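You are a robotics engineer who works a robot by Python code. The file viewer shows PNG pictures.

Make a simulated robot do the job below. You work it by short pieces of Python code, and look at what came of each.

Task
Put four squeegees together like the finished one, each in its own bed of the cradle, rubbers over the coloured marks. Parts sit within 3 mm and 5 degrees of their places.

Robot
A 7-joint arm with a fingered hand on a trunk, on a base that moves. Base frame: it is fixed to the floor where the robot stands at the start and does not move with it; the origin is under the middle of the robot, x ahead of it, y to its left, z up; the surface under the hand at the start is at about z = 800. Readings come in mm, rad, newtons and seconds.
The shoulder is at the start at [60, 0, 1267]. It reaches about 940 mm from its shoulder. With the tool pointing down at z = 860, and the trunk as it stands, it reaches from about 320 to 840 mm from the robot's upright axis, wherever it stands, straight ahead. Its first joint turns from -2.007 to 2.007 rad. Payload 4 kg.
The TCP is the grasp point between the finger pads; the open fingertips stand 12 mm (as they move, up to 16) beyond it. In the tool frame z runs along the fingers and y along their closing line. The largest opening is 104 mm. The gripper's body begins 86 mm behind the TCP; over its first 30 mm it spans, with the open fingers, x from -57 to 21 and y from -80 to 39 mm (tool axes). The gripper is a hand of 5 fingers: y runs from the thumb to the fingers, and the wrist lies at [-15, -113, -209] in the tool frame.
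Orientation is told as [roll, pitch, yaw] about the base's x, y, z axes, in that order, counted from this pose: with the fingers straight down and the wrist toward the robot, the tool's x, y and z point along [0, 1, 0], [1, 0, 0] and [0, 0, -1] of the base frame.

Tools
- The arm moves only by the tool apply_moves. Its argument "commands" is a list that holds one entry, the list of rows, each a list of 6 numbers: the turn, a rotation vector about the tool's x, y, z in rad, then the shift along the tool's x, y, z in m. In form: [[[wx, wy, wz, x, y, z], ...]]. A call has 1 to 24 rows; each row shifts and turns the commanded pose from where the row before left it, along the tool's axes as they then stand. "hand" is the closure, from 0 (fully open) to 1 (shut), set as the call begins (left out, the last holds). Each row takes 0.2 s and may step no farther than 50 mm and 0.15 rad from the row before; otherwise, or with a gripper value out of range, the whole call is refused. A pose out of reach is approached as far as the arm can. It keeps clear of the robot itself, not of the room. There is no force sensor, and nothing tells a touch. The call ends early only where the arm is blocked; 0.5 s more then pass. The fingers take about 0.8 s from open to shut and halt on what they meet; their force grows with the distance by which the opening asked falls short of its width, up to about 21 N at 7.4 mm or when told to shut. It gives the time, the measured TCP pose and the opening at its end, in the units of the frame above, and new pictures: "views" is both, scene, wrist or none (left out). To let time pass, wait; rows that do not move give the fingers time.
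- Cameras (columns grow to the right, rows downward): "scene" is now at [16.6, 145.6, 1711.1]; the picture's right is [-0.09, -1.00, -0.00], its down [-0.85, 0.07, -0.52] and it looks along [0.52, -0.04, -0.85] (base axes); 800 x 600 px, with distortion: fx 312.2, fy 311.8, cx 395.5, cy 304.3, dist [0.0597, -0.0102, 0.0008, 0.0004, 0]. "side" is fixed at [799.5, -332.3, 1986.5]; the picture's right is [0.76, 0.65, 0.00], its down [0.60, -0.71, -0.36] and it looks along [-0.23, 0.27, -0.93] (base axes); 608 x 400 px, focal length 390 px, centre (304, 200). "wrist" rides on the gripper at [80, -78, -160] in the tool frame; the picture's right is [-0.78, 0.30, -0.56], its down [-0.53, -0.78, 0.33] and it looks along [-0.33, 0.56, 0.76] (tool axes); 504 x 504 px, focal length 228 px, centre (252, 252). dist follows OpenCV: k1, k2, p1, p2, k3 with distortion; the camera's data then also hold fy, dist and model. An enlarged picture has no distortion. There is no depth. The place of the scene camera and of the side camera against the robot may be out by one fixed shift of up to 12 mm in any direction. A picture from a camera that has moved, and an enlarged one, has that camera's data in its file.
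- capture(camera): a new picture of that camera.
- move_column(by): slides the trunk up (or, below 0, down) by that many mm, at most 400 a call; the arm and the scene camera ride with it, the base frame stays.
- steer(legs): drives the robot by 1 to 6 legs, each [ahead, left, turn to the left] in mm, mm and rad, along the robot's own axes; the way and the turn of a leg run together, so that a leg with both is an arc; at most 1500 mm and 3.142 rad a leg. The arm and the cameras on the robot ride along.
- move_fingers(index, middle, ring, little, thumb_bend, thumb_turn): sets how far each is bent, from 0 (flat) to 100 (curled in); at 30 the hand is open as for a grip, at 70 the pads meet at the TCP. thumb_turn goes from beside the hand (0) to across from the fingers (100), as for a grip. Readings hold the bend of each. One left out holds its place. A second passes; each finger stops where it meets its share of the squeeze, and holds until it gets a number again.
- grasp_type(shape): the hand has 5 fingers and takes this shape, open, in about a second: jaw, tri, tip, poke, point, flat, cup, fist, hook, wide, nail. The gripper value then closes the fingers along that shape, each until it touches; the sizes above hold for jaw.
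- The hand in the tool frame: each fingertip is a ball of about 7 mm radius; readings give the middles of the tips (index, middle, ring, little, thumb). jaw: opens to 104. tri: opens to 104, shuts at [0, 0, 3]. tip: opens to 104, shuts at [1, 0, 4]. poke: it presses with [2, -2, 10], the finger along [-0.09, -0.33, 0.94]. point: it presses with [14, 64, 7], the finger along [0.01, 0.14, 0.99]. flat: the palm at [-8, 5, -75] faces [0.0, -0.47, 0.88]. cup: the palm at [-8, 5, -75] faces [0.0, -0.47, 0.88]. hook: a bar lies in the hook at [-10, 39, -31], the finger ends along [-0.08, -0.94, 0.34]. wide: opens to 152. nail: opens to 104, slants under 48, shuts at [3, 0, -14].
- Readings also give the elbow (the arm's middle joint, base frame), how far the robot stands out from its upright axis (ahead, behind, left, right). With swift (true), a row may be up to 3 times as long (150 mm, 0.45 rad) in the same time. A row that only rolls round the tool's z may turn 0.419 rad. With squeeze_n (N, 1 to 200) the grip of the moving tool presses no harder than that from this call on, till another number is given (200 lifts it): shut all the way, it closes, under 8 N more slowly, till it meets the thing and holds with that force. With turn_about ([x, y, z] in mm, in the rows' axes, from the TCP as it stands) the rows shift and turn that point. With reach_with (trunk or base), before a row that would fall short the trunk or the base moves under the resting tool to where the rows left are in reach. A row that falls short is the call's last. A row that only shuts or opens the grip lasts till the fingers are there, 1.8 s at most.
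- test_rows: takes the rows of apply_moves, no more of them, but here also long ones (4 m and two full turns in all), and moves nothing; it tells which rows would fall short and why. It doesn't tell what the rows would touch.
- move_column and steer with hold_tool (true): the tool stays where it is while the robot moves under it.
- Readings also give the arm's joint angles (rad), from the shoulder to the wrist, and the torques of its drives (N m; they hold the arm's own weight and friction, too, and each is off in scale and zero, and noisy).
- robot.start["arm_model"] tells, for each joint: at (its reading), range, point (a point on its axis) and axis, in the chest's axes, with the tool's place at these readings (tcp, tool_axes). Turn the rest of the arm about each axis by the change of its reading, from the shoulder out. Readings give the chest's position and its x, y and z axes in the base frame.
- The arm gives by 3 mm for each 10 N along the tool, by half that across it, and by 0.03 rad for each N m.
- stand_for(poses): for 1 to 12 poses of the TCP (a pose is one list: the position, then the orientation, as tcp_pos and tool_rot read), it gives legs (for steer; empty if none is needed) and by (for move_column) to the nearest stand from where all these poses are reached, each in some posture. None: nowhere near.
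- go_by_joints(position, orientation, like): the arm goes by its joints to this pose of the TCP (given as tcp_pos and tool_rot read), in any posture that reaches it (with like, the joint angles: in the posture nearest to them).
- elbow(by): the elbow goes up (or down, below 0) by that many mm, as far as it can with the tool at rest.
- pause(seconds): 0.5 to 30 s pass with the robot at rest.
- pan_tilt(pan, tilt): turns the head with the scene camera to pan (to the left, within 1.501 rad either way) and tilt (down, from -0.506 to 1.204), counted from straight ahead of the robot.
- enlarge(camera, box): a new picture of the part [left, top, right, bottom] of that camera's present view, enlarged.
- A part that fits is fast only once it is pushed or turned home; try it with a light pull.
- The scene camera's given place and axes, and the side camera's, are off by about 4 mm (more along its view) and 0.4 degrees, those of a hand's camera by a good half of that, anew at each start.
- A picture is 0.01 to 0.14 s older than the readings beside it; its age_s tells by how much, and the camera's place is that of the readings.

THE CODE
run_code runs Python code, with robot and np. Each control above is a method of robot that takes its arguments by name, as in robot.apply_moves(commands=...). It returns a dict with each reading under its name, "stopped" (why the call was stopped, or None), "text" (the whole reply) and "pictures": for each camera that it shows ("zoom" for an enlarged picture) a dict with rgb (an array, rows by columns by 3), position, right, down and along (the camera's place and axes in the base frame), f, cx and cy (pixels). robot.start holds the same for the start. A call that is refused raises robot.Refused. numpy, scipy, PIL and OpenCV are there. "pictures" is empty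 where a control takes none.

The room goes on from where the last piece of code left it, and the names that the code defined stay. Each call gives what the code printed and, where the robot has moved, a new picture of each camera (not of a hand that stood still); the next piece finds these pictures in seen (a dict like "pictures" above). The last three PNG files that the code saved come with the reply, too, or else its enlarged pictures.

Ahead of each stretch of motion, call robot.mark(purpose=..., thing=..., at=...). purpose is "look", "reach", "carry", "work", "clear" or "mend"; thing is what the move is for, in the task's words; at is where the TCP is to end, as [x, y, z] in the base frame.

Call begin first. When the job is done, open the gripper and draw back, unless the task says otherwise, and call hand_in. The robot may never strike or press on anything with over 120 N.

Request:
begin()

```text
The code runs in /workdir/runs/start0.
time_s: 0.0
tcp_pos: [357.1, -291.4, 1052.3]
tool_rot: [0.0, -0.001, 0.0]
gripper_width: 103.6
shape: jaw
bend: [30.0, 30.0, 30.0, 30.0, 30.0, 97.0]
fingertips: [[6.3, 58.3, 3.4], [-11.4, 59.2, 3.7], [-27.9, 59.4, -0.4], [-43.2, 57.4, -19.1], [-0.6, -59.2, 2.3]]
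joint angles: [0.757, 0.572, -0.321, 2.073, -1.689, -0.707, 0.881]
joint torques: [1.78, -10.34, -0.3, -3.54, 0.31, -0.57, 0.02]
elbow: [197.8, -129.7, 1560.7]
trunk travel left (down, up): [-847.0, 143.0]
robot x, y, heading: [1.0, 0.9, -0.003]
stands out: [433.0, 276.0, 276.0, 366.0]
chest position: [0.8, -0.8, 1266.6]
chest axes: [[1.0, 0.0, -0.0009], [0.0, 1.0, 0.0004], [0.0009, -0.0004, 1.0]]
head pan, tilt: [-0.086, 1.019]
at 0 s; pictures: scene, wrist, side
```

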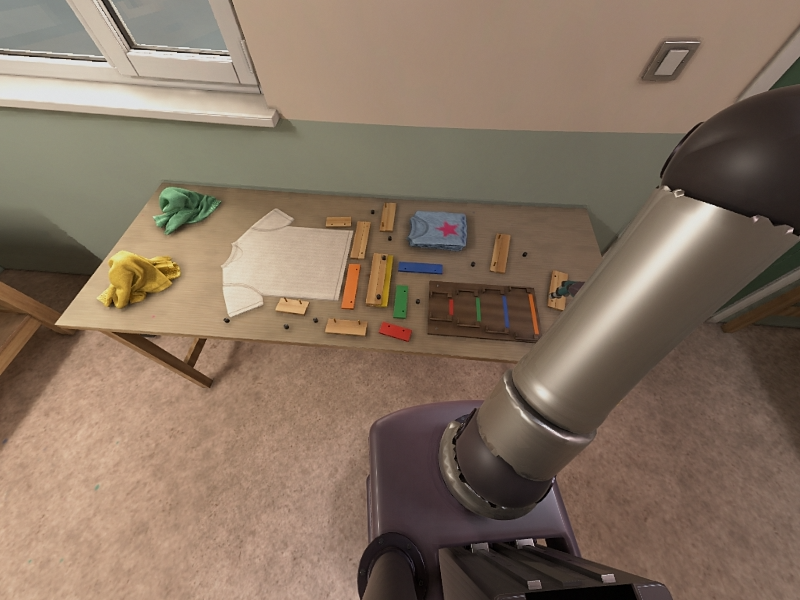

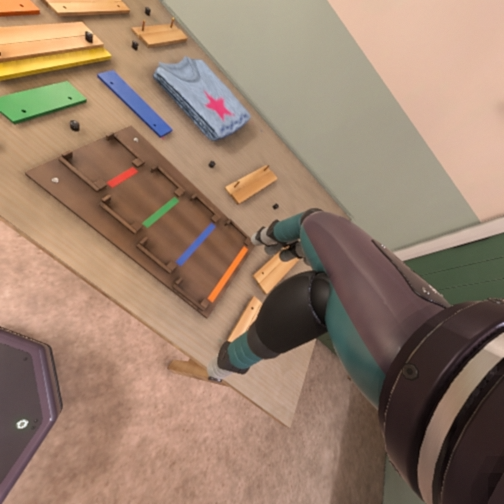

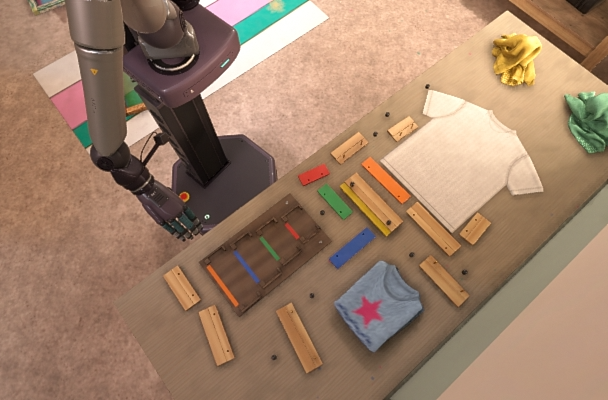

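```python
from PIL import Image
import json
print(robot.start.keys())
print(robot.start['arm_model'])
print(robot.start['text'])
def save(p,name):
    Image.fromarray(p['rgb']).save(name)
def info(p):
    return {k:v for k,v in p.items() if k!='rgb'}
for k,p in robot.start['pictures'].items(): print(k,info(p))
r=robot.enlarge(camera='scene',box=[345,235,445,335]); p=r['pictures']['zoom']; print(info(p),p['rgb'].shape); save(p,'a.png')
r=robot.enlarge(camera='scene',box=[415,250,555,355]); p=r['pictures']['zoom']; save(p,'b.png')
r=robot.enlarge(camera='side',box=[320,140,420,240]); p=r['pictures']['zoom']; save(p,'c.png')
```

```text
dict_keys(['stopped', 'text', 'time_s', 'tcp_pos', 'tool_rot', 'gripper_width', 'shape', 'bend', 'fingertips', 'joint angles', 'joint torques', 'elbow', 'trunk travel left (down, up)', 'robot x, y, heading', 'stands out', 'chest position', 'chest axes', 'head pan, tilt', 'pictures', 'arm_model'])
{'at': [0.7573, 0.57229, -0.32114, 2.07432, -1.68965, -0.70703, 0.88191], 'range': [[-1.95477, 1.95477], [-0.31416, 2.70526], [-2.56563, 2.56563], [0.03491, 2.6529], [-2.86234, 2.86234], [-2.00713, 2.00713], [-3.00197, 3.00197]], 'point': [[59.0, 0.5, -99.8], [58.9, 0.5, 0.2], [100.1, -38.5, 88.5], [196.4, -129.5, 294.6], [210.8, -185.7, 198.8], [241.4, -305.2, -4.8], [283.6, -305.2, -60.7]], 'axis': [[0.0009, -0.0004, -1.0], [0.6869, 0.7267, 0.0003], [0.3928, -0.3716, 0.8412], [0.8448, 0.5072, -0.1704], [0.1287, -0.5017, -0.8554], [-0.6159, 0.6356, -0.4655], [0.6028, -0.0003, -0.7979]], 'slides': [False, False, False, False, False, False, False], 'tcp': [355.2, -290.2, -213.9], 'tool_axes': [[0.0001, 1.0, -0.0003], [1.0, -0.0001, 0.0012], [0.0012, -0.0003, -1.0]]}
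time_s: 0.0
tcp_pos: [357.1, -291.4, 1052.3]
tool_rot: [0.0, -0.001, 0.0]
gripper_width: 103.6
shape: jaw
bend: [30.0, 30.0, 30.0, 30.0, 30.0, 97.0]
fingertips: [[6.3, 58.3, 3.4], [-11.4, 59.2, 3.7], [-27.9, 59.4, -0.4], [-43.2, 57.4, -19.1], [-0.6, -59.2, 2.3]]
joint angles: [0.757, 0.572, -0.321, 2.073, -1.689, -0.707, 0.881]
joint torques: [1.78, -10.34, -0.3, -3.54, 0.31, -0.57, 0.02]
elbow: [197.8, -129.7, 1560.7]
trunk travel left (down, up): [-847.0, 143.0]
robot x, y, heading: [1.0, 0.9, -0.003]
stands out: [433.0, 276.0, 276.0, 366.0]
chest position: [0.8, -0.8, 1266.6]
chest axes: [[1.0, 0.0, -0.0009], [0.0, 1.0, 0.0004], [0.0009, -0.0004, 1.0]]
head pan, tilt: [-0.086, 1.019]
scene {'position': array([  16.6,  145.6, 1711.1]), 'right': array([-8.620e-02, -9.963e-01, -3.000e-04]), 'down': array([-0.8494,  0.0737, -0.5226]), 'along': array([ 0.5206, -0.0448, -0.8526]), 'f': 312.2, 'cx': 395.5, 'cy': 304.3, 'fy': 311.8, 'dist': array([ 0.0597, -0.0102,  0.0008,  0.0004,  0.    ]), 'model': 'radial', 'age_s': 0.045}
wrist {'position': array([ 279.8, -211.4, 1211.7]), 'right': array([ 0.2967, -0.7768,  0.5554]), 'down': array([-0.7775, -0.5342, -0.3319]), 'along': array([ 0.5545, -0.3333, -0.7625]), 'f': 228.3, 'cx': 252.0, 'cy': 252.0, 'age_s': 0.025}
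side {'position': array([ 799.5, -332.3, 1986.5]), 'right': array([0.7628, 0.6466, 0.    ]), 'down': array([ 0.6036, -0.712 , -0.3588]), 'along': array([-0.232 ,  0.2737, -0.9334]), 'f': 389.8, 'cx': 304.0, 'cy': 200.0, 'age_s': 0.029}
{'position': array([  16.6,  145.6, 1711.1]), 'right': array([-8.620e-02, -9.963e-01, -3.000e-04]), 'down': array([-0.8494,  0.0737, -0.5226]), 'along': array([ 0.5206, -0.0448, -0.8526]), 'f': 1879.7, 'cx': 402.9, 'cy': 416.5, 'age_s': 0.045} (602, 800, 3)
at 0 s; pictures: a.png, b.png, c.png
```

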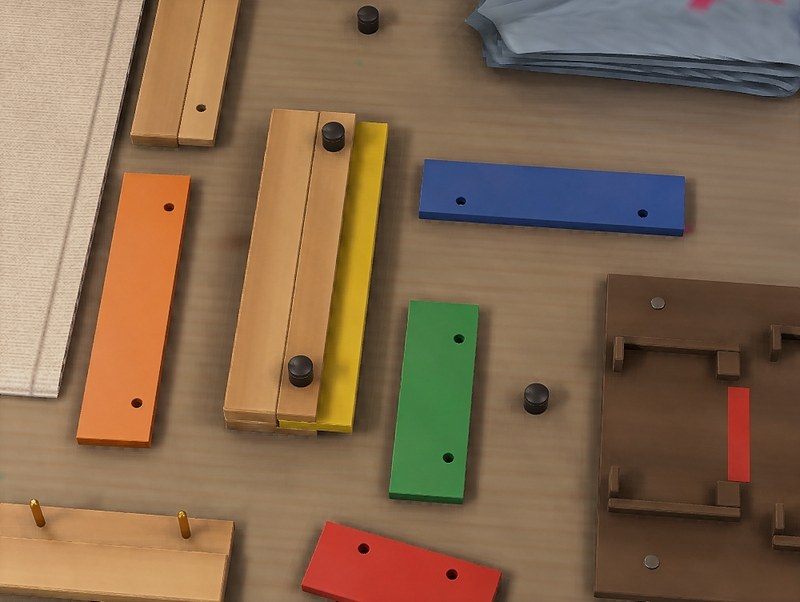

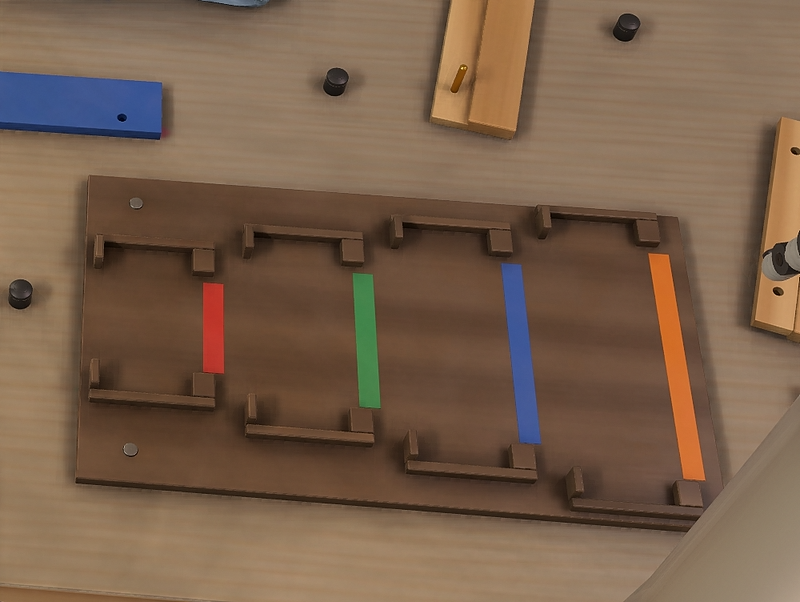

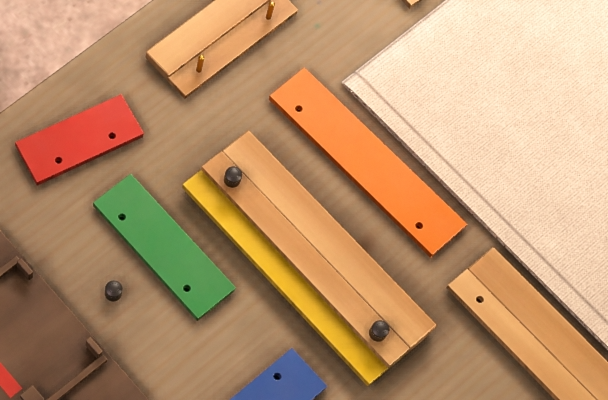

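```python
Z={}
def zoom(cam,box,name=None):
    r=robot.enlarge(camera=cam,box=box); p=r['pictures']['zoom']
    if name: Z[name]=p; save(p,name+'.png')
    return p
zoom('scene',[255,270,385,350],'s1')
zoom('scene',[310,190,430,270],'s2')
zoom('scene',[460,220,590,320],'s3')
```

```text
at 0 s; pictures: s1.png, s2.png, s3.png
```

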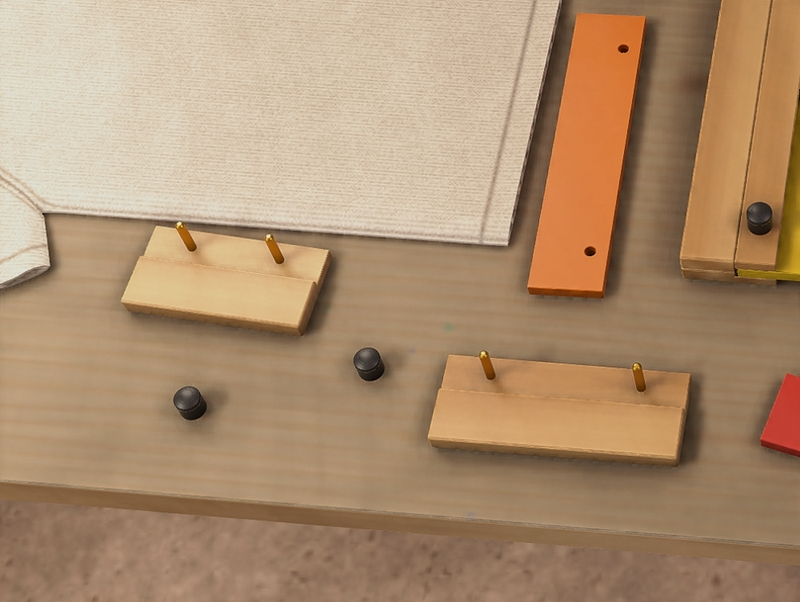

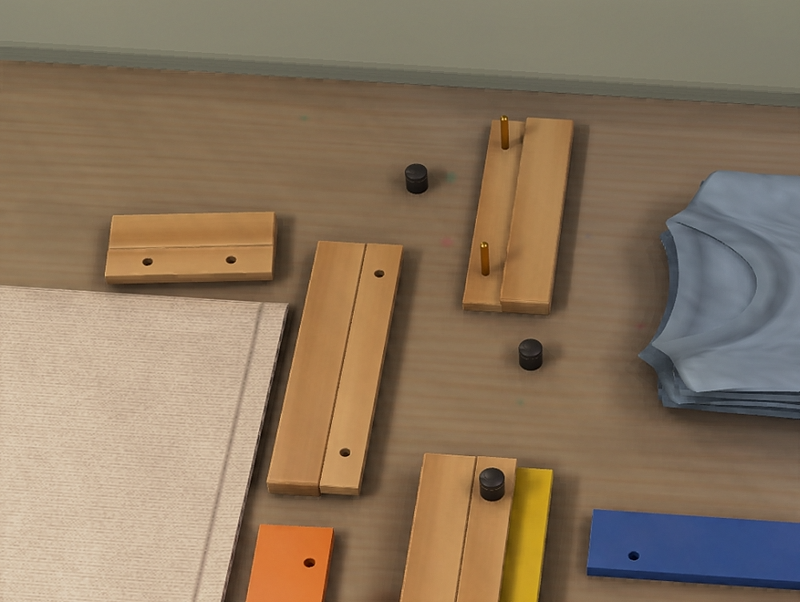

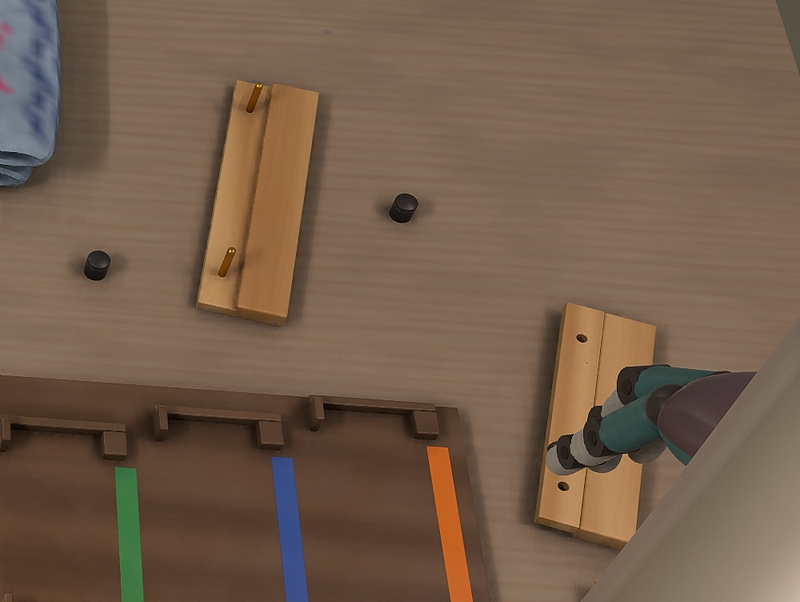

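```python
zoom('side',[150,255,300,375],'d1')
zoom('side',[395,195,505,315],'d2')
zoom('side',[320,75,445,175],'d3')
```

```text
at 0 s; pictures: d1.png, d2.png, d3.png
```

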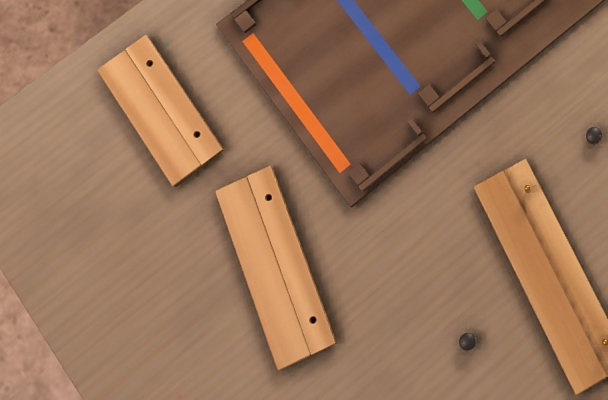

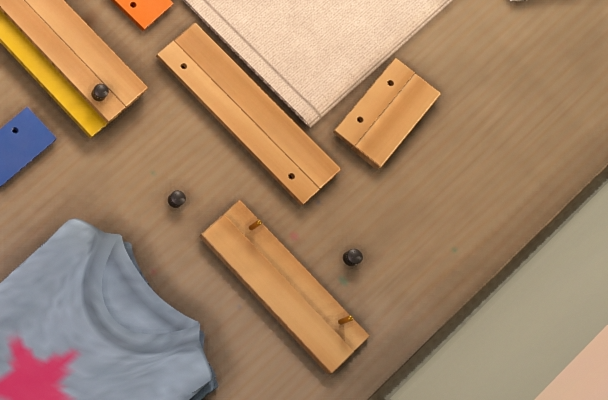

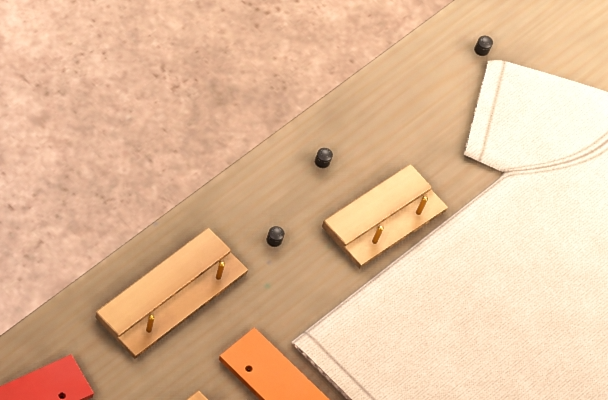

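```python
import cv2
def crop_up(p,box,s,name):
    im=Image.fromarray(p['rgb']).crop(box); im=im.resize((im.width*s,im.height*s),Image.BICUBIC); im.save(name)
p=zoom('scene',[360,280,400,310]); print(info(p),p['rgb'].shape); save(p,'a.png')
p=zoom('scene',[425,280,475,330]); print(info(p),p['rgb'].shape); save(p,'b.png')
p=zoom('side',[365,200,410,240]); print(info(p),p['rgb'].shape); save(p,'c.png')
```

```text
{'position': array([  16.6,  145.6, 1711.1]), 'right': array([-8.620e-02, -9.963e-01, -3.000e-04]), 'down': array([-0.8494,  0.0737, -0.5226]), 'along': array([ 0.5206, -0.0448, -0.8526]), 'f': 5139.1, 'cx': 654.6, 'cy': 454.3, 'age_s': 0.045} (602, 800, 3)
{'position': array([  16.6,  145.6, 1711.1]), 'right': array([-8.620e-02, -9.963e-01, -3.000e-04]), 'down': array([-0.8494,  0.0737, -0.5226]), 'along': array([ 0.5206, -0.0448, -0.8526]), 'f': 3750.6, 'cx': -252.6, 'cy': 292.3, 'age_s': 0.045} (602, 800, 3)
{'position': array([ 799.5, -332.3, 1986.5]), 'right': array([0.7628, 0.6466, 0.    ]), 'down': array([ 0.6036, -0.712 , -0.3588]), 'along': array([-0.232 ,  0.2737, -0.9334]), 'f': 3898.2, 'cx': -531.0, 'cy': 0.0, 'age_s': 0.029} (400, 608, 3)
at 0 s; pictures: a.png, b.png, c.png
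```

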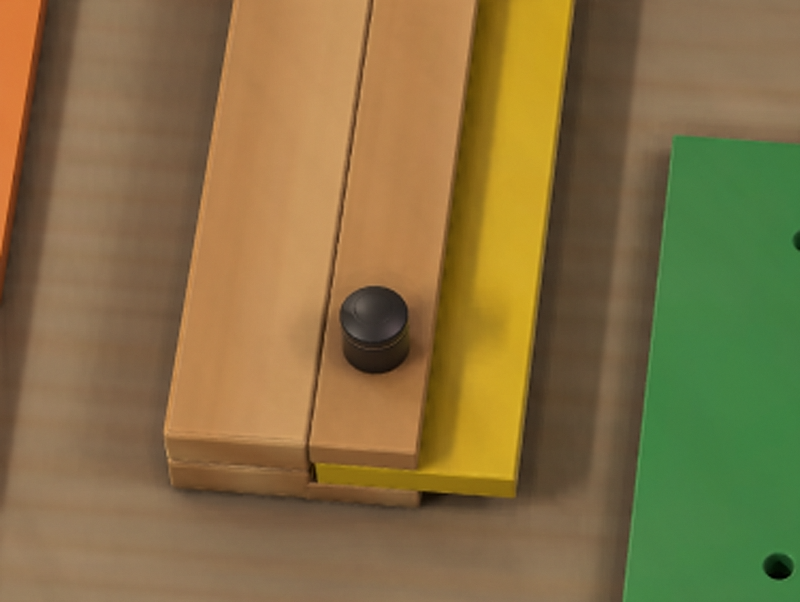

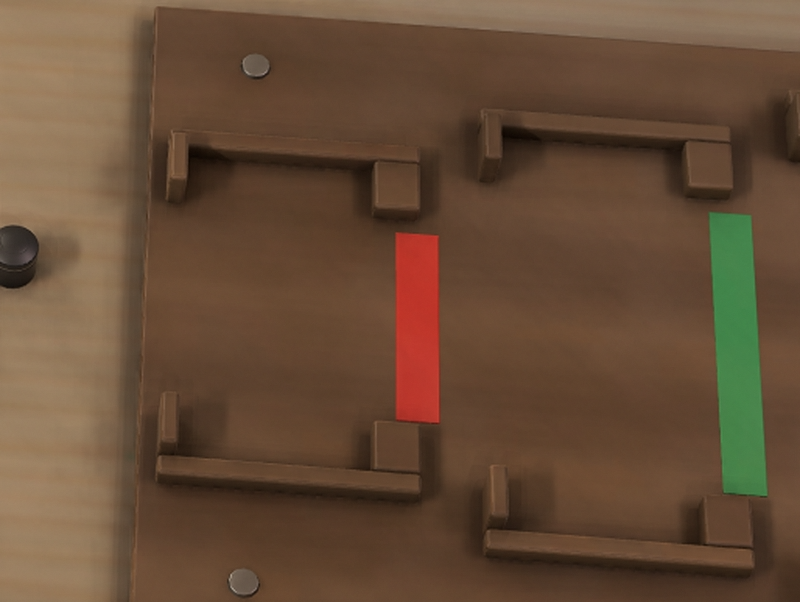

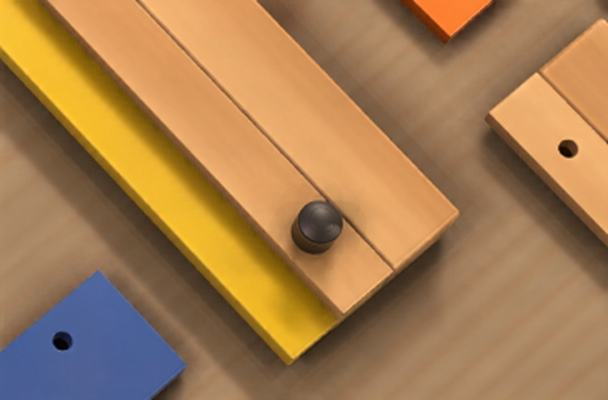

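```python
def proj(p,P):
    P=np.asarray(P,float); d=P-p['position']
    x=d@p['right']; y=d@p['down']; z=d@p['along']
    x=x/z; y=y/z
    if 'dist' in p:
        k1,k2,p1,p2,k3=p['dist']; r2=x*x+y*y; g=1+k1*r2+k2*r2*r2+k3*r2**3
        x,y=x*g+2*p1*x*y+p2*(r2+2*x*x), y*g+p1*(r2+2*y*y)+2*p2*x*y
    return np.stack([p['cx']+p['f']*x,p['cy']+p.get('fy',p['f'])*y],-1)
def ray(p,uv):
    u,v=uv; x=(u-p['cx'])/p['f']; y=(v-p['cy'])/p.get('fy',p['f'])
    if 'dist' in p:
        q=cv2.undistortPoints(np.array([[[x,y]]],float),np.eye(3),np.array(p['dist']))[0,0]; x,y=q
    d=p['along']+x*p['right']+y*p['down']; return d/np.linalg.norm(d)
def onz(p,uv,z):
    d=ray(p,uv); return p['position']+d*(z-p['position'][2])/d[2]
def tiles(cam,x0,x1,y0,y1):
    w,h=(132,99) if cam=='scene' else (100,66)
    out=[]
    for y in range(y0,y1-15,h-15):
        for x in range(x0,x1-15,w-15):
            yy=min(y,(600 if cam=='scene' else 400)-h)
            out.append(zoom(cam,[x,yy,x+w,yy+h]))
    return out
T0s=tiles('scene',205,600,185,360); T0d=tiles('side',140,520,70,400)
print(len(T0s),len(T0d))
def ortho(ts,z,xr,yr,res=0.5):
    # image up = +x, left = +y
    xs=np.arange(xr[1],xr[0],-res); ys=np.arange(yr[1],yr[0],-res)
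    X,Y=np.meshgrid(xs,ys,indexing='ij'); P=np.stack([X,Y,np.full_like(X,z)],-1)
    out=np.zeros(X.shape+(3,),np.uint8); best=np.full(X.shape,0.0)
    for p in ts:
        uv=proj(p,P).astype(np.float32); h,w=p['rgb'].shape[:2]
        m=np.minimum(np.minimum(uv[...,0],w-uv[...,0]),np.minimum(uv[...,1],h-uv[...,1]))
        s=(m>best)&(((P-p['position'])@p['along'])>0)
        if not s.any(): continue
        im=cv2.remap(p['rgb'],uv[...,0]-0.5,uv[...,1]-0.5,cv2.INTER_CUBIC)
        out[s]=im[s]; best[s]=m[s]
    return out
def grid(im,xr,yr,res,step=50):
    im=im.copy()
    for x in range(int(np.ceil(xr[0]/step)*step),int(xr[1])+1,step):
        r=int(round((xr[1]-x)/res)); cv2.line(im,(0,r),(12,r),(0,255,255),1); cv2.putText(im,str(x),(14,r+4),0,0.4,(0,255,255),1)
    for y in range(int(np.ceil(yr[0]/step)*step),int(yr[1])+1,step):
        c=int(round((yr[1]-y)/res)); cv2.line(im,(c,0),(c,12),(0,255,255),1); cv2.putText(im,str(y),(c-12,24),0,0.4,(0,255,255),1)
    return im
xr=(380,1020);yr=(-520,680)
Image.fromarray(grid(ortho(T0s,808,xr,yr,0.8),xr,yr,0.8)).save('a.png')
Image.fromarray(grid(ortho(T0d,808,xr,yr,0.8),xr,yr,0.8)).save('b.png')
```

```text
8 35
at 0 s; pictures: a.png, b.png
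```

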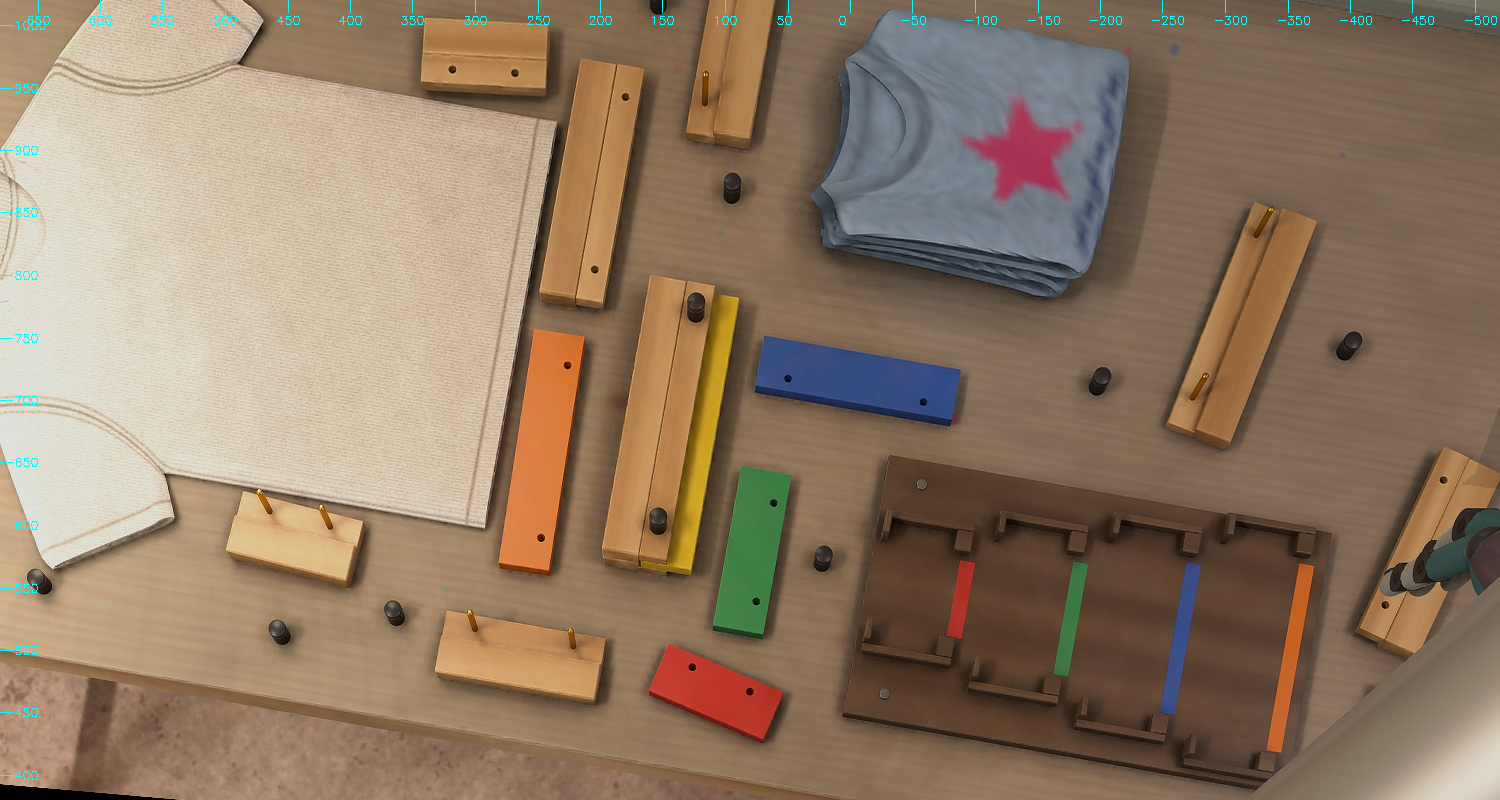

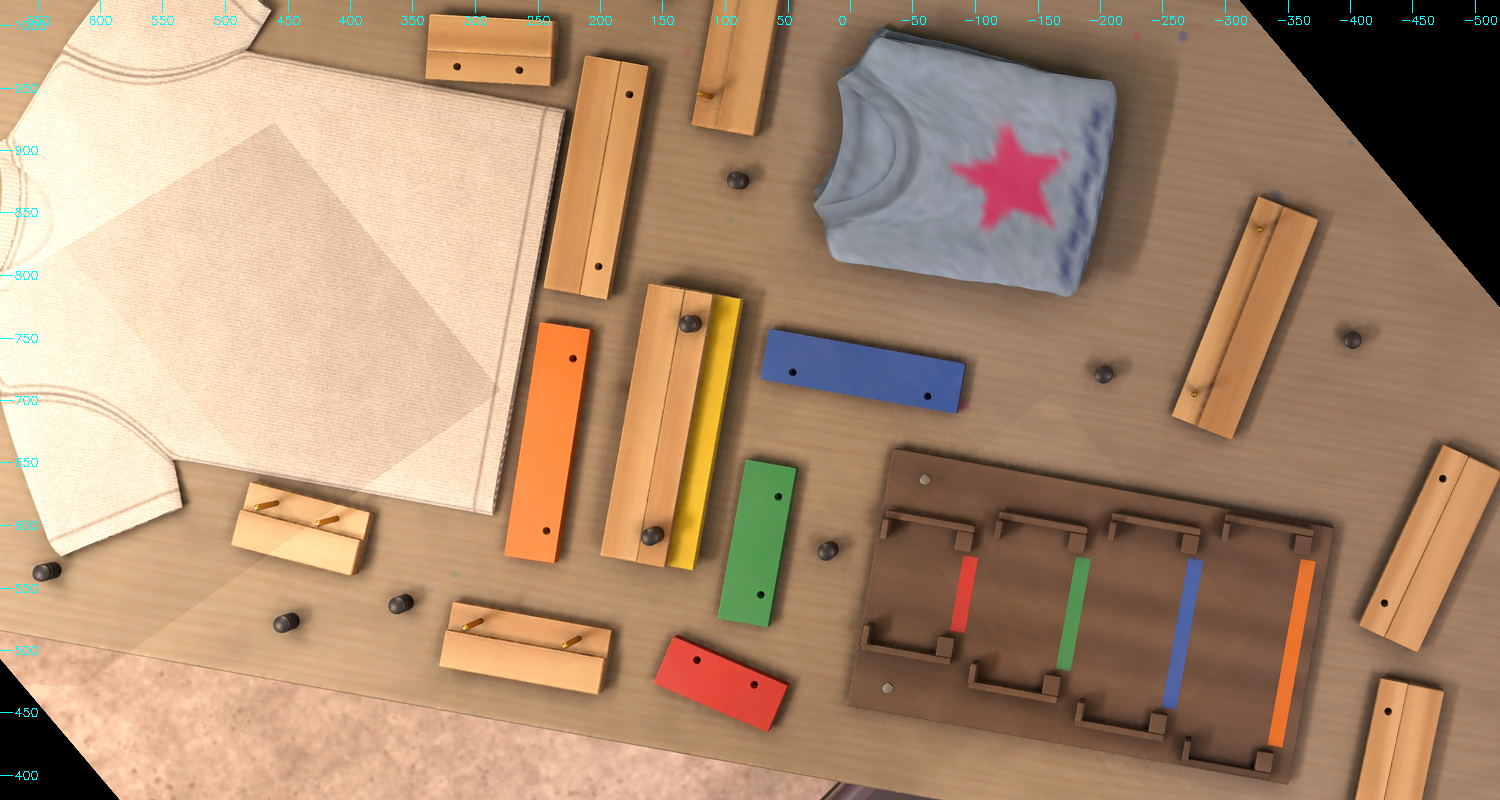

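```python
def wtiles(x0=0,x1=504,y0=0,y1=504,w=100):
    out=[]
    nx=max(1,int(np.ceil((x1-x0-10)/(w-10)))); ny=max(1,int(np.ceil((y1-y0-10)/(w-10))))
    for y in np.linspace(y0,max(y0,y1-w),ny):
        for x in np.linspace(x0,max(x0,x1-w),nx):
            xx=int(min(x,504-w)); yy=int(min(y,504-w))
            out.append(zoom('wrist',[xx,yy,xx+w,yy+w]))
    return out
T0w=wtiles(0,336,0,400,84)
print(len(T0w),info(T0w[0]),T0w[0]['rgb'].shape)
xr=(300,1100);yr=(-560,400)
Image.fromarray(grid(ortho(T0w,808,xr,yr,0.8),xr,yr,0.8)).save('a.png')
save(zoom('side',[40,0,340,240]),'b.png')
save(zoom('side',[150,180,230,250]),'c.png')
```

```text
30 {'position': array([ 279.8, -211.4, 1211.7]), 'right': array([ 0.2967, -0.7768,  0.5554]), 'down': array([-0.7775, -0.5342, -0.3319]), 'along': array([ 0.5545, -0.3333, -0.7625]), 'f': 1369.9, 'cx': 1512.0, 'cy': 1512.0, 'age_s': 0.025} (504, 504, 3)
at 0 s; pictures: a.png, b.png, c.png
```

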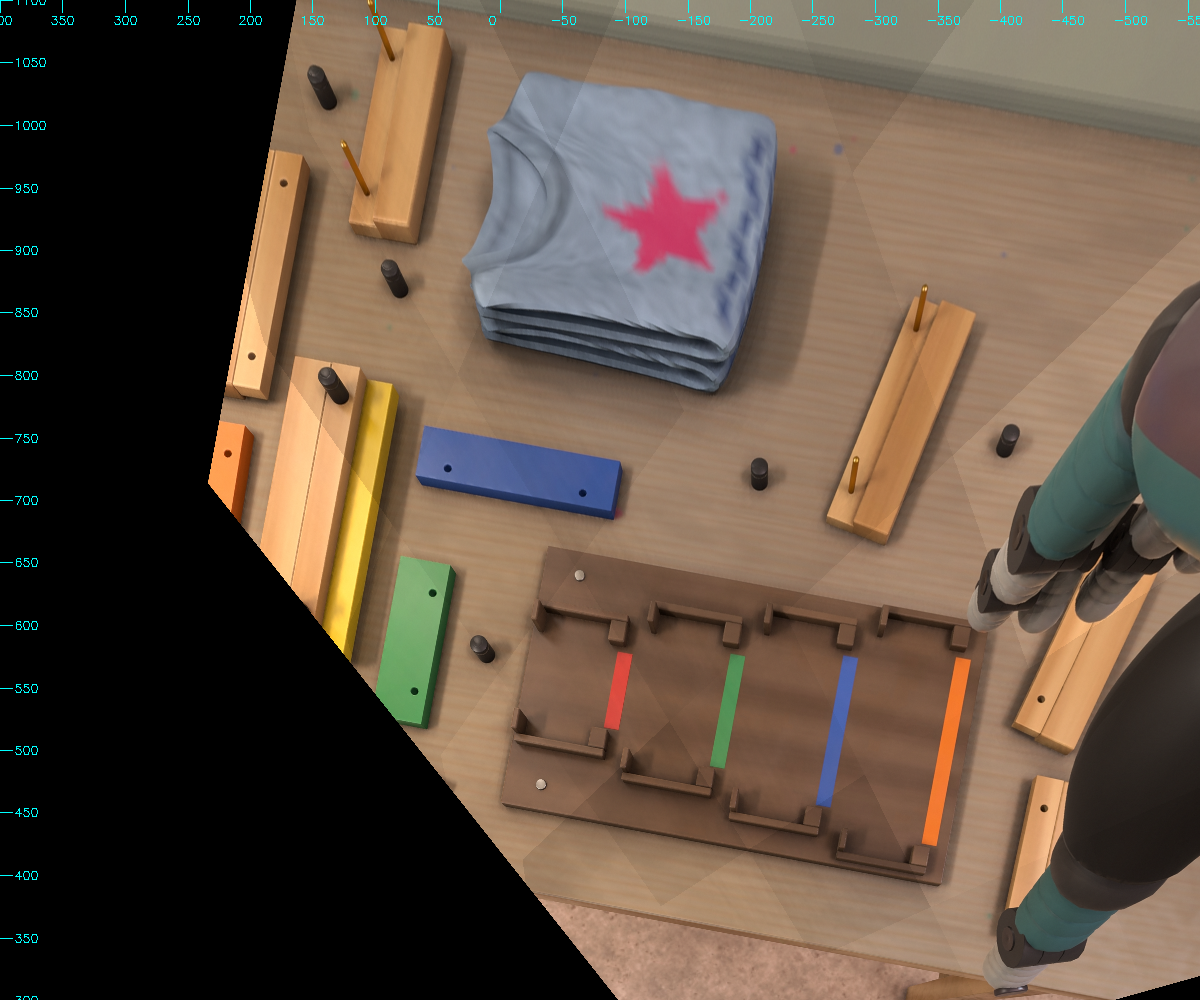

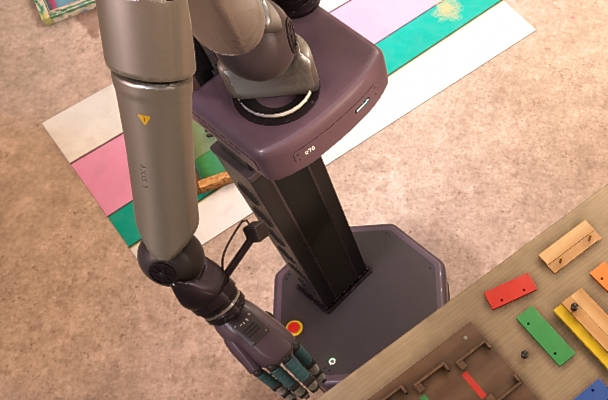

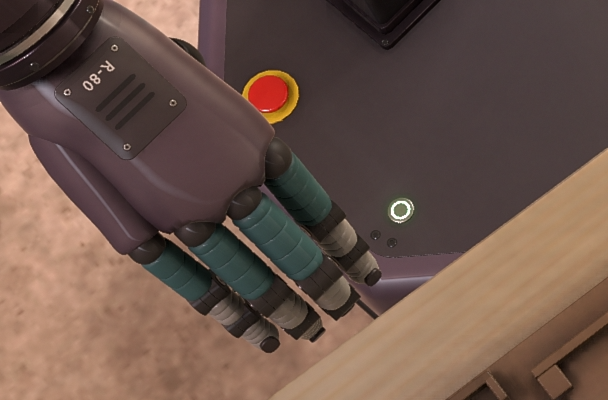

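```python
from scipy.optimize import least_squares
from scipy.spatial.transform import Rotation as Ro
from scipy.ndimage import map_coordinates, gaussian_filter1d
np.set_printoptions(precision=2,suppress=True,linewidth=150)
def besttile(ts,P):
    b=None;bm=-1e9
    for p in ts:
        if (np.asarray(P)-p['position'])@p['along']<=0: continue
        u,v=proj(p,P); h,w=p['rgb'].shape[:2]; m=min(u,w-u,v,h-v)
        if m>bm: bm=m;b=p
    return b,bm
def samp(p,P):
    uv=proj(p,P)-0.5
    im=p['rgb']
    return np.stack([map_coordinates(im[...,c].astype(np.float32),[uv[...,1],uv[...,0]],order=1,mode='nearest') for c in range(3)],-1)
def findhole(ts,xy,z,sr=7,r0=3.0,dark=True):
    p,m=besttile(ts,[xy[0],xy[1],z])
    if p is None or m<8: return None
    g=np.arange(-sr-6,sr+6.01,0.2); X,Y=np.meshgrid(g+xy[0],g+xy[1],indexing='ij')
    I=samp(p,np.stack([X,Y,np.full_like(X,z)],-1)).max(-1)
    if not dark: I=-I
    k=np.arange(-5.4,5.41,0.2); R=np.hypot(*np.meshgrid(k,k)); K=(R<r0)/-(R<r0).sum()+((R>r0+.4)&(R<5.3))/((R>r0+.4)&(R<5.3)).sum()
    S=cv2.filter2D(I.astype(np.float32),-1,K.astype(np.float32)); S[np.hypot(X-xy[0],Y-xy[1])>sr]=-1e9
    i=np.unravel_index(S.argmax(),S.shape); c=np.array([X[i],Y[i]]); sc=S[i]
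    r=r0
    for it in range(3):
        a=np.linspace(0,2*np.pi,48,endpoint=False); rr=np.arange(r-1.4,r+1.41,0.05)
        P=np.stack([c[0]+np.outer(np.cos(a),rr),c[1]+np.outer(np.sin(a),rr),np.full((48,len(rr)),z)],-1)
        I=samp(p,P).max(-1)
        if not dark: I=-I
        G=gaussian_filter1d(I,4,axis=1,order=1,mode='nearest'); e=rr[G.argmax(1)]
        Q=c+np.stack([np.cos(a)*e,np.sin(a)*e],1)
        s=least_squares(lambda v:np.hypot(Q[:,0]-v[0],Q[:,1]-v[1])-v[2],[c[0],c[1],r],loss='soft_l1',f_scale=0.1)
        c=s.x[:2]; r=s.x[2]
    return dict(P=np.array([c[0],c[1],z]),r=r,sc=sc,rms=np.sqrt(np.mean(s.fun**2)),p=p)
def px(c,r): return np.array([1020-0.8*r,680-0.8*c])
H={'ro1':(px(567,365),808),'ro2':(px(541,538),808),'rg1':(px(773,503),808),'rg2':(px(756,601),808),'rb1':(px(788,378),808),'rb2':(px(923,402),808),'rr1':(px(692,667),808),'rr2':(px(749,691),808),
'cr1':(px(452,69)-[2,0],812),'cr2':(px(515,73)-[2,0],812),'co1':(px(625,97)-[2,0],812),'co2':(px(594,269)-[2,0],812),'cb1':(px(1443,480)-[2,-2],812),'cb2':(px(1385,605)-[2,-2],812),'cg1':(px(1388,711)-[4,-2],812),'cg2':(px(1388,711)-[82,-14],812),
'sc1':(px(921,484),808),'sc2':(px(884,693),808)}
obs={}
for k,(xy,z) in H.items():
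    for cam,ts,off in (('s',T0s,[0,0]),('d',T0d,[5,-3]),('w',T0w,[6,-5])):
        h=findhole(ts,xy+off,z,dark=not k.startswith('sc'),r0=3 if not k.startswith('sc') else 4)
        if h and h['sc']>20 and h['rms']<0.35:
            obs[k,cam]=h; print(k,cam,h['P'],round(h['r'],2),round(h['sc']),round(h['rms'],2))
```

```text
ro1 s [728.08 226.32 808.  ] 3.08 123 0.09
ro1 d [733.5  221.98 808.  ] 2.97 151 0.07
ro1 w [737.41 218.08 808.  ] 2.98 129 0.11
ro2 s [590.1  247.44 808.  ] 3.15 139 0.09
ro2 d [595.7  243.14 808.  ] 2.98 148 0.08
rg1 s [617.99  61.32 808.  ] 3.01 87 0.11
rg1 d [622.93  57.72 808.  ] 3.01 106 0.08
rg1 w [625.93  54.33 808.  ] 3.11 120 0.11
rg2 s [539.2   75.33 808.  ] 3.06 93 0.1
rg2 d [544.54  71.74 808.  ] 2.98 110 0.08
rg2 w [547.44  68.78 808.  ] 3.07 112 0.09
rb1 s [717.48  49.92 808.  ] 2.98 78 0.1
rb1 d [722.5   46.23 808.  ] 2.98 107 0.08
rb1 w [725.56  42.19 808.  ] 3.04 94 0.14
rb2 s [698.65 -58.43 808.  ] 3.05 79 0.09
rb2 d [703.35 -61.66 808.  ] 2.93 109 0.07
rb2 w [705.83 -65.77 808.  ] 2.97 83 0.08
rr1 s [486.62 126.5  808.  ] 3.07 128 0.08
rr1 d [492.24 122.75 808.  ] 3.01 150 0.07
rr2 s [467.04  80.49 808.  ] 3.07 122 0.08
rr2 d [472.58  76.98 808.  ] 3.03 137 0.1
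cr1 s [960.52 317.7  812.  ] 3.1 118 0.12
cr1 d [966.5  312.54 812.  ] 2.98 150 0.07
cr2 s [957.79 267.91 812.  ] 3.07 111 0.13
cr2 d [963.66 262.91 812.  ] 2.97 146 0.08
co1 s [938.69 179.79 812.  ] 3.0 104 0.12
co1 d [944.32 175.08 812.  ] 3.01 144 0.08
co1 w [947.08 169.59 812.  ] 2.98 107 0.16
co2 s [801.24 204.33 812.  ] 3.04 120 0.13
co2 d [807.15 199.71 812.  ] 3.0 158 0.06
co2 w [810.04 194.92 812.  ] 3.01 140 0.07
cb1 s [ 633.49 -471.72  812.  ] 3.09 107 0.1
cb1 d [ 637.91 -473.39  812.  ] 2.99 163 0.06
cb2 s [ 534.1  -425.42  812.  ] 3.07 110 0.07
cb2 d [ 538.69 -426.98  812.  ] 2.98 157 0.1
cb2 w [ 538.44 -430.43  812.  ] 2.95 125 0.05
cg1 d [ 452.32 -429.85  812.  ] 3.01 163 0.06
cg1 w [ 451.95 -432.75  812.  ] 3.0 141 0.04
cg2 d [ 374.37 -413.56  812.  ] 2.99 156 0.06
sc1 s [633.03 -57.17 808.  ] 4.01 29 0.12
sc1 d [636.53 -59.68 808.  ] 3.9 46 0.15
sc1 w [640.28 -63.23 808.  ] 3.96 70 0.13
sc2 s [465.42 -27.29 808.  ] 3.96 23 0.12
sc2 d [469.74 -29.69 808.  ] 3.88 40 0.13
sc2 w [472.92 -32.26 808.  ] 3.94 79 0.09
at 0 s; pictures: none, as the robot has not moved
```

```python
def adj(p,dv):
    q=dict(p); R=Ro.from_rotvec(dv[3:6]).as_matrix()
    q['position']=p['position']+dv[:3]
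    M=np.stack([p['right'],p['down'],p['along']],1); U,S,Vt=np.linalg.svd(M); M=R@(U@Vt)
    q['right'],q['down'],q['along']=M.T
    return q
names=sorted({k for k,c in obs})
uvs={kc:proj(h['p'],h['P']) for kc,h in obs.items()}
SP={'r':50,'g':80,'b':110,'o':140}
def unpack(v):
    return dict(s=v[0:6],d=v[6:12],w=v[12:18]),v[18:21],dict(zip('rcs',v[21:24])),dict(zip(names,v[24:].reshape(-1,2)))
def res(v):
    C,sh,zz,XY=unpack(v); r=[]
    for (k,c),h in obs.items():
        r+=list((proj(adj(h['p'],C[c]),[*XY[k],zz[k[0]]])-uvs[k,c])/0.3)
    for c in 'sd': r+=list((C[c][:3]-sh)/3)+list(C[c][3:]/0.005)
    r+=list(sh/6)+list(C['w'][:3]/1.5)+list(C['w'][3:]/0.003)
    for t in 'rc':
        for col in SP: r.append((np.linalg.norm(XY[t+col+'1']-XY[t+col+'2'])-SP[col])/0.15)
    return np.array(r)
v0=np.r_[np.zeros(21),808,812,808,np.concatenate([[h['P'][:2] for (k,c),h in obs.items() if k==n][0] for n in names])]
s=least_squares(res,v0,x_scale='jac'); C0,sh,zz,XY=unpack(s.x)
print({k:(v[:3],np.degrees(v[3:])) for k,v in C0.items()},sh,zz,np.sqrt(np.mean(s.fun**2)))
cov=np.linalg.inv(s.jac.T@s.jac); print(np.sqrt(np.diag(cov))[21:26])
for k in names: print(k,XY[k])
for t in 'rc':
    for col in SP: print(t,col,np.linalg.norm(XY[t+col+'1']-XY[t+col+'2']))
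print(s.fun[:2*len(obs)].reshape(-1,2).T*0.3)
```

```text
{'s': (array([ 6.01, -4.11, -1.72]), array([ 0.1 , -0.11, -0.21])), 'd': (array([ 3.15, -4.53,  3.17]), array([ 0.06,  0.04, -0.13])), 'w': (array([-0.25,  0.24, -0.04]), array([0.03, 0.02, 0.18]))} [ 4.07 -3.84  0.64] {'r': np.float64(806.9525971098238), 'c': np.float64(810.1405950371233), 's': np.float64(808.2318009845142)} 0.2720713535601205
[1.51 1.52 1.52 1.61 1.71]
cb1 [ 639.32 -476.82]
cb2 [ 539.81 -430.  ]
cg1 [ 453.   -432.65]
cg2 [ 374.73 -416.13]
co1 [948.59 173.94]
co2 [810.84 198.99]
cr1 [971.25 312.07]
cr2 [968.26 262.16]
rb1 [725.46  44.7 ]
rb2 [706.   -63.59]
rg1 [625.59  56.56]
rg2 [546.87  70.82]
ro1 [736.91 221.18]
ro2 [598.6  242.84]
rr1 [494.43 122.17]
rr2 [474.61  76.25]
sc1 [639.18 -61.73]
sc2 [471.87 -31.29]
r r 50.01095158294664
r g 80.00470062802651
r b 110.0239217284539
r o 139.9969030686004
c r 49.99733916269099
c g 79.99766720011158
c b 109.97310201815802
c o 140.00464383225446
[[ 0.05 -0.09 -0.03 -0.01  0.01 -0.09  0.12  0.05 -0.01  0.06 -0.   -0.   -0.08 -0.03 -0.02 -0.05 -0.02  0.04  0.    0.01  0.03  0.05  0.06  0.03
   0.03 -0.04 -0.01  0.07 -0.   -0.04 -0.04 -0.02 -0.05 -0.02  0.02 -0.04  0.01  0.04 -0.   -0.02  0.07  0.04  0.06 -0.1  -0.02]
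 [-0.14  0.03 -0.04  0.03  0.02  0.16 -0.02  0.07 -0.03 -0.03  0.05 -0.19 -0.03  0.05 -0.11 -0.04 -0.01 -0.01 -0.02  0.01 -0.01  0.07 -0.02  0.04
  -0.    0.06 -0.05 -0.01 -0.1   0.05  0.   -0.13 -0.01  0.14  0.07 -0.   -0.04 -0.01 -0.    0.2   0.06 -0.02 -0.    0.04 -0.08]]
at 0 s; pictures: none, as the robot has not moved
```

```python
A0={c:[adj(p,C0[c]) for p in ts] for c,ts in (('s',T0s),('d',T0d),('w',T0w))}
def plane_view(ts,O,ex,ey,xr,yr,res=0.1,tick=5):
    xs=np.arange(xr[0],xr[1],res); ys=np.arange(yr[1],yr[0],-res)
    X,Y=np.meshgrid(xs,ys); P=np.asarray(O)+X[...,None]*np.asarray(ex)+Y[...,None]*np.asarray(ey)
    out=np.zeros(X.shape+(3,),np.uint8); best=np.zeros(X.shape)
    for p in ts:
        if (np.asarray(O)-p['position'])@p['along']<=0: continue
        uv=proj(p,P).astype(np.float32); h,w=p['rgb'].shape[:2]
        m=np.minimum(np.minimum(uv[...,0],w-uv[...,0]),np.minimum(uv[...,1],h-uv[...,1])); s=m>best
        if not s.any(): continue
        im=cv2.remap(p['rgb'],uv[...,0]-0.5,uv[...,1]-0.5,cv2.INTER_CUBIC); out[s]=im[s]; best[s]=m[s]
    if tick:
        for x in np.arange(np.ceil(xr[0]/tick)*tick,xr[1],tick):
            c=int(round((x-xr[0])/res)); cv2.line(out,(c,0),(c,8),(0,255,255),1)
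            if round(x/tick)%2==0: cv2.putText(out,'%g'%x,(c-8,20),0,0.35,(0,255,255),1)
        for y in np.arange(np.ceil(yr[0]/tick)*tick,yr[1],tick):
            r=int(round((yr[1]-y)/res)); cv2.line(out,(0,r),(8,r),(0,255,255),1)
            if round(y/tick)%2==0: cv2.putText(out,'%g'%y,(10,r+3),0,0.35,(0,255,255),1)
    return out
EZ=np.array([0,0,1.])
def uv2(a): return np.array([np.cos(a),np.sin(a),0])
def fr(a,b,nang):
    c=(a+b)/2; t=(a-b)/np.linalg.norm(a-b); n=np.array([-t[1],t[0]])
    if n@uv2(np.radians(nang))[:2]<0: n=-n
    return np.r_[c,0],np.arctan2(n[1],n[0])
ims=[]
for k,na,L in (('rg',81,130),('co',-99,190),('cb',65,160)):
    c,a=fr(XY[k+'1'],XY[k+'2'],na); n=uv2(a); t=np.cross(EZ,n)
    if t[0]>0: t=-t
    print(k,c,np.degrees(a))
    row=[plane_view(A0[cam],c+t*L/2+[0,0,800],n,EZ,(-45,40),(-8,20),0.125) for cam in 'sw']
    ims.append(np.hstack(row))
Image.fromarray(np.vstack(ims)).save('a.png')
ims=[]
for k,na,L,z in (('rg',81,130,zz['r']),('cg',79,130,zz['c'])):
    c,a=fr(XY[k+'1'],XY[k+'2'],na); n=uv2(a); t=np.cross(EZ,n)
    ims.append(plane_view(A0['d'],c+[0,0,z],-t,n,(-75,75),(-45,40),0.15))
Image.fromarray(np.vstack(ims)).save('b.png')
```

```text
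rg [586.23  63.69   0.  ] 79.7306390890588
co [879.72 186.46   0.  ] -100.30855856130155
cb [ 589.57 -453.41    0.  ] 64.80064859335076
at 0 s; pictures: a.png, b.png
```

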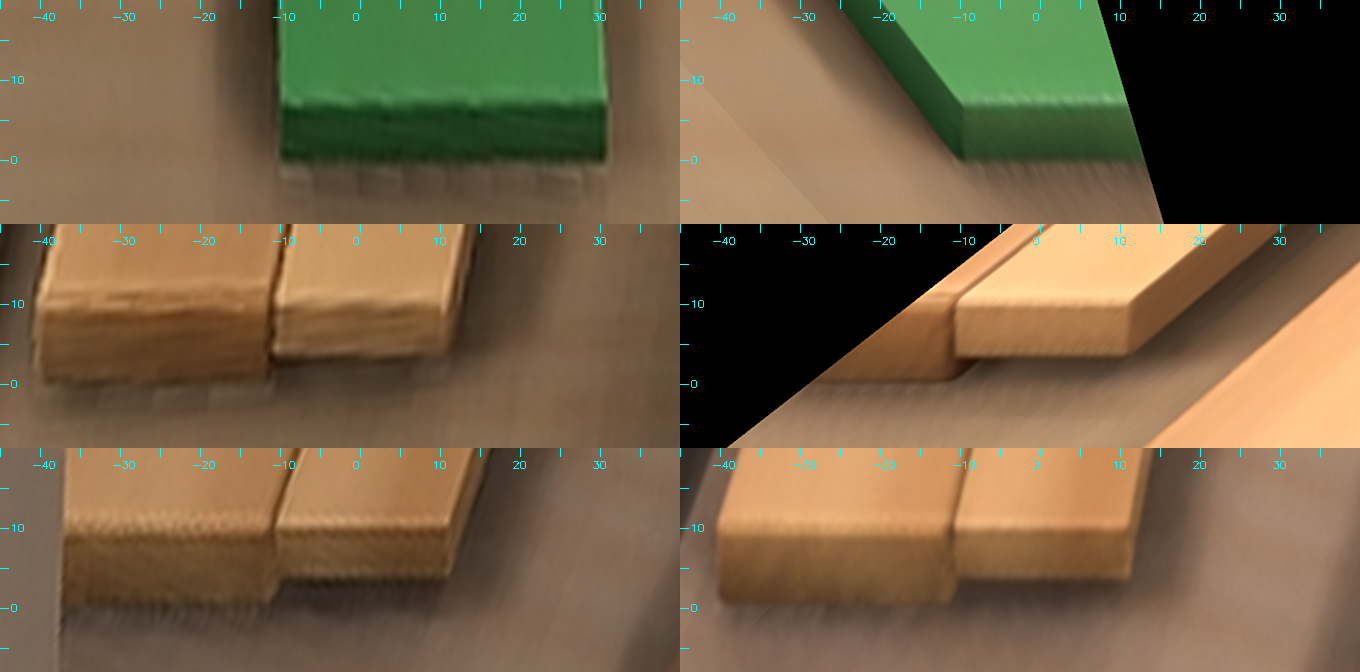

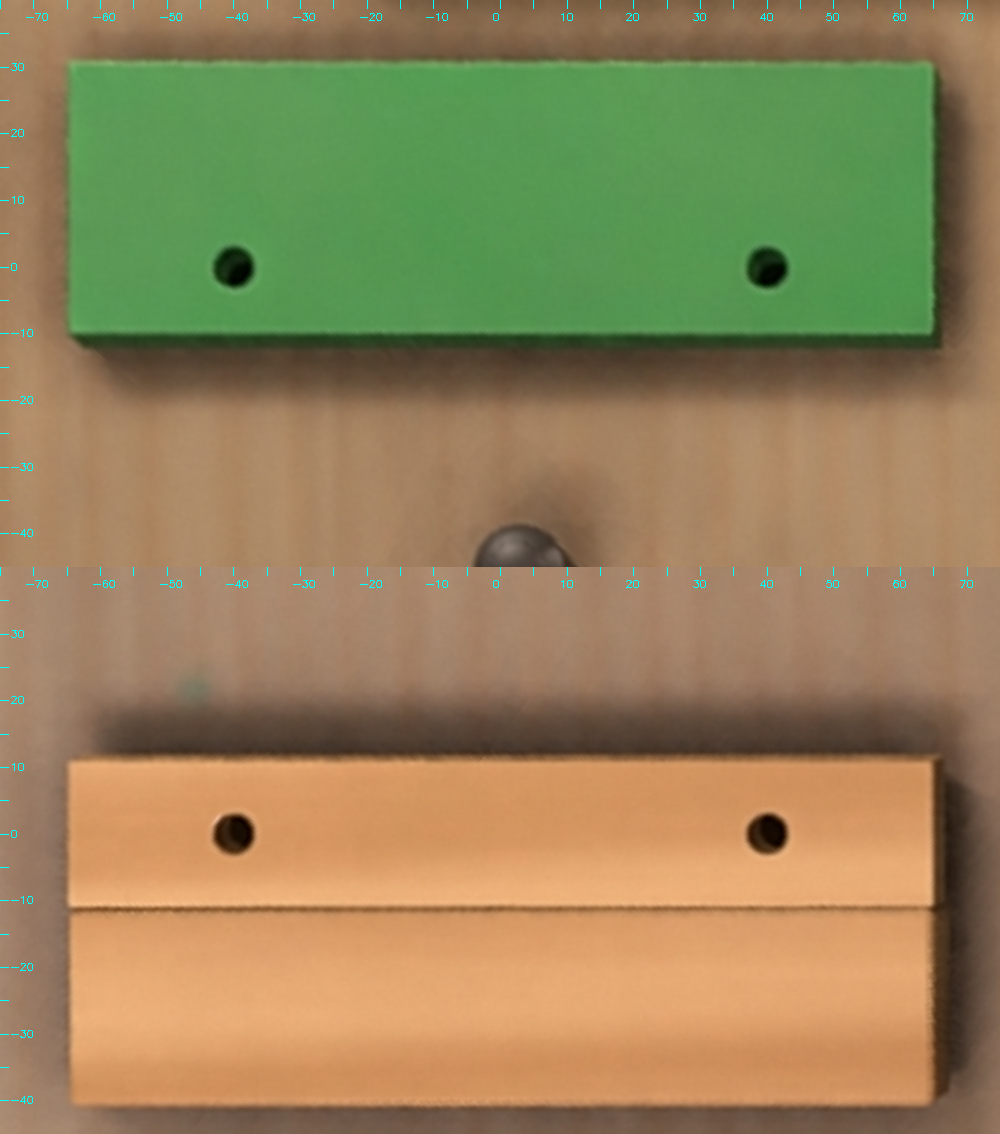

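```python
def edge_pts(ts,A,B,N,w=2.5,step=3,sig=0.25,pol=None):
    # edge from A to B, searched along N; returns (tile, uv, A,B, strength)
    A=np.asarray(A,float);B=np.asarray(B,float); L=np.linalg.norm(B-A); out=[]; T=(B-A)/L
    s=np.arange(-w,w+1e-6,0.05)
    for t in np.arange(step/2,L,step):
        P=A+T*t; p,m=besttile(ts,P)
        if p is None or m<10: continue
        Q=P+s[:,None,None]*N+np.linspace(-step/2,step/2,7)[None,:,None]*T
        I=samp(p,Q).mean(1)
        G=gaussian_filter1d(I,sig/0.05,axis=0,order=1,mode='nearest')/0.05
        g=np.linalg.norm(G,axis=1) if pol is None else G@np.asarray(pol,float)
        i=g.argmax()
        if 2<i<len(s)-3: out.append((p,P+s[i]*N,s[i],g[i]))
    return out
def tri(rays):
    A=np.zeros((3,3));b=np.zeros(3)
    for o,d in rays:
        M=np.eye(3)-np.outer(d,d);A+=M;b+=M@o
    P=np.linalg.solve(A,b); return P,[np.linalg.norm(np.cross(P-o,d)) for o,d in rays]
B0={'r':([603,441],-16),'g':([526,256],-10),'b':([1003,102],80),'o':([765,-306],69)}
ims=[]
for k,(c,a) in B0.items():
    n=uv2(np.radians(a)); t=np.cross(n,EZ); L=SP[k]+50
    ims.append(np.hstack([plane_view(A0[cam],[*c,807],t,n,(-105,105),(-50,35),0.3) for cam in 'sd']))
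Image.fromarray(np.vstack(ims)).save('a.png')
```

```text
at 0 s; pictures: a.png
```

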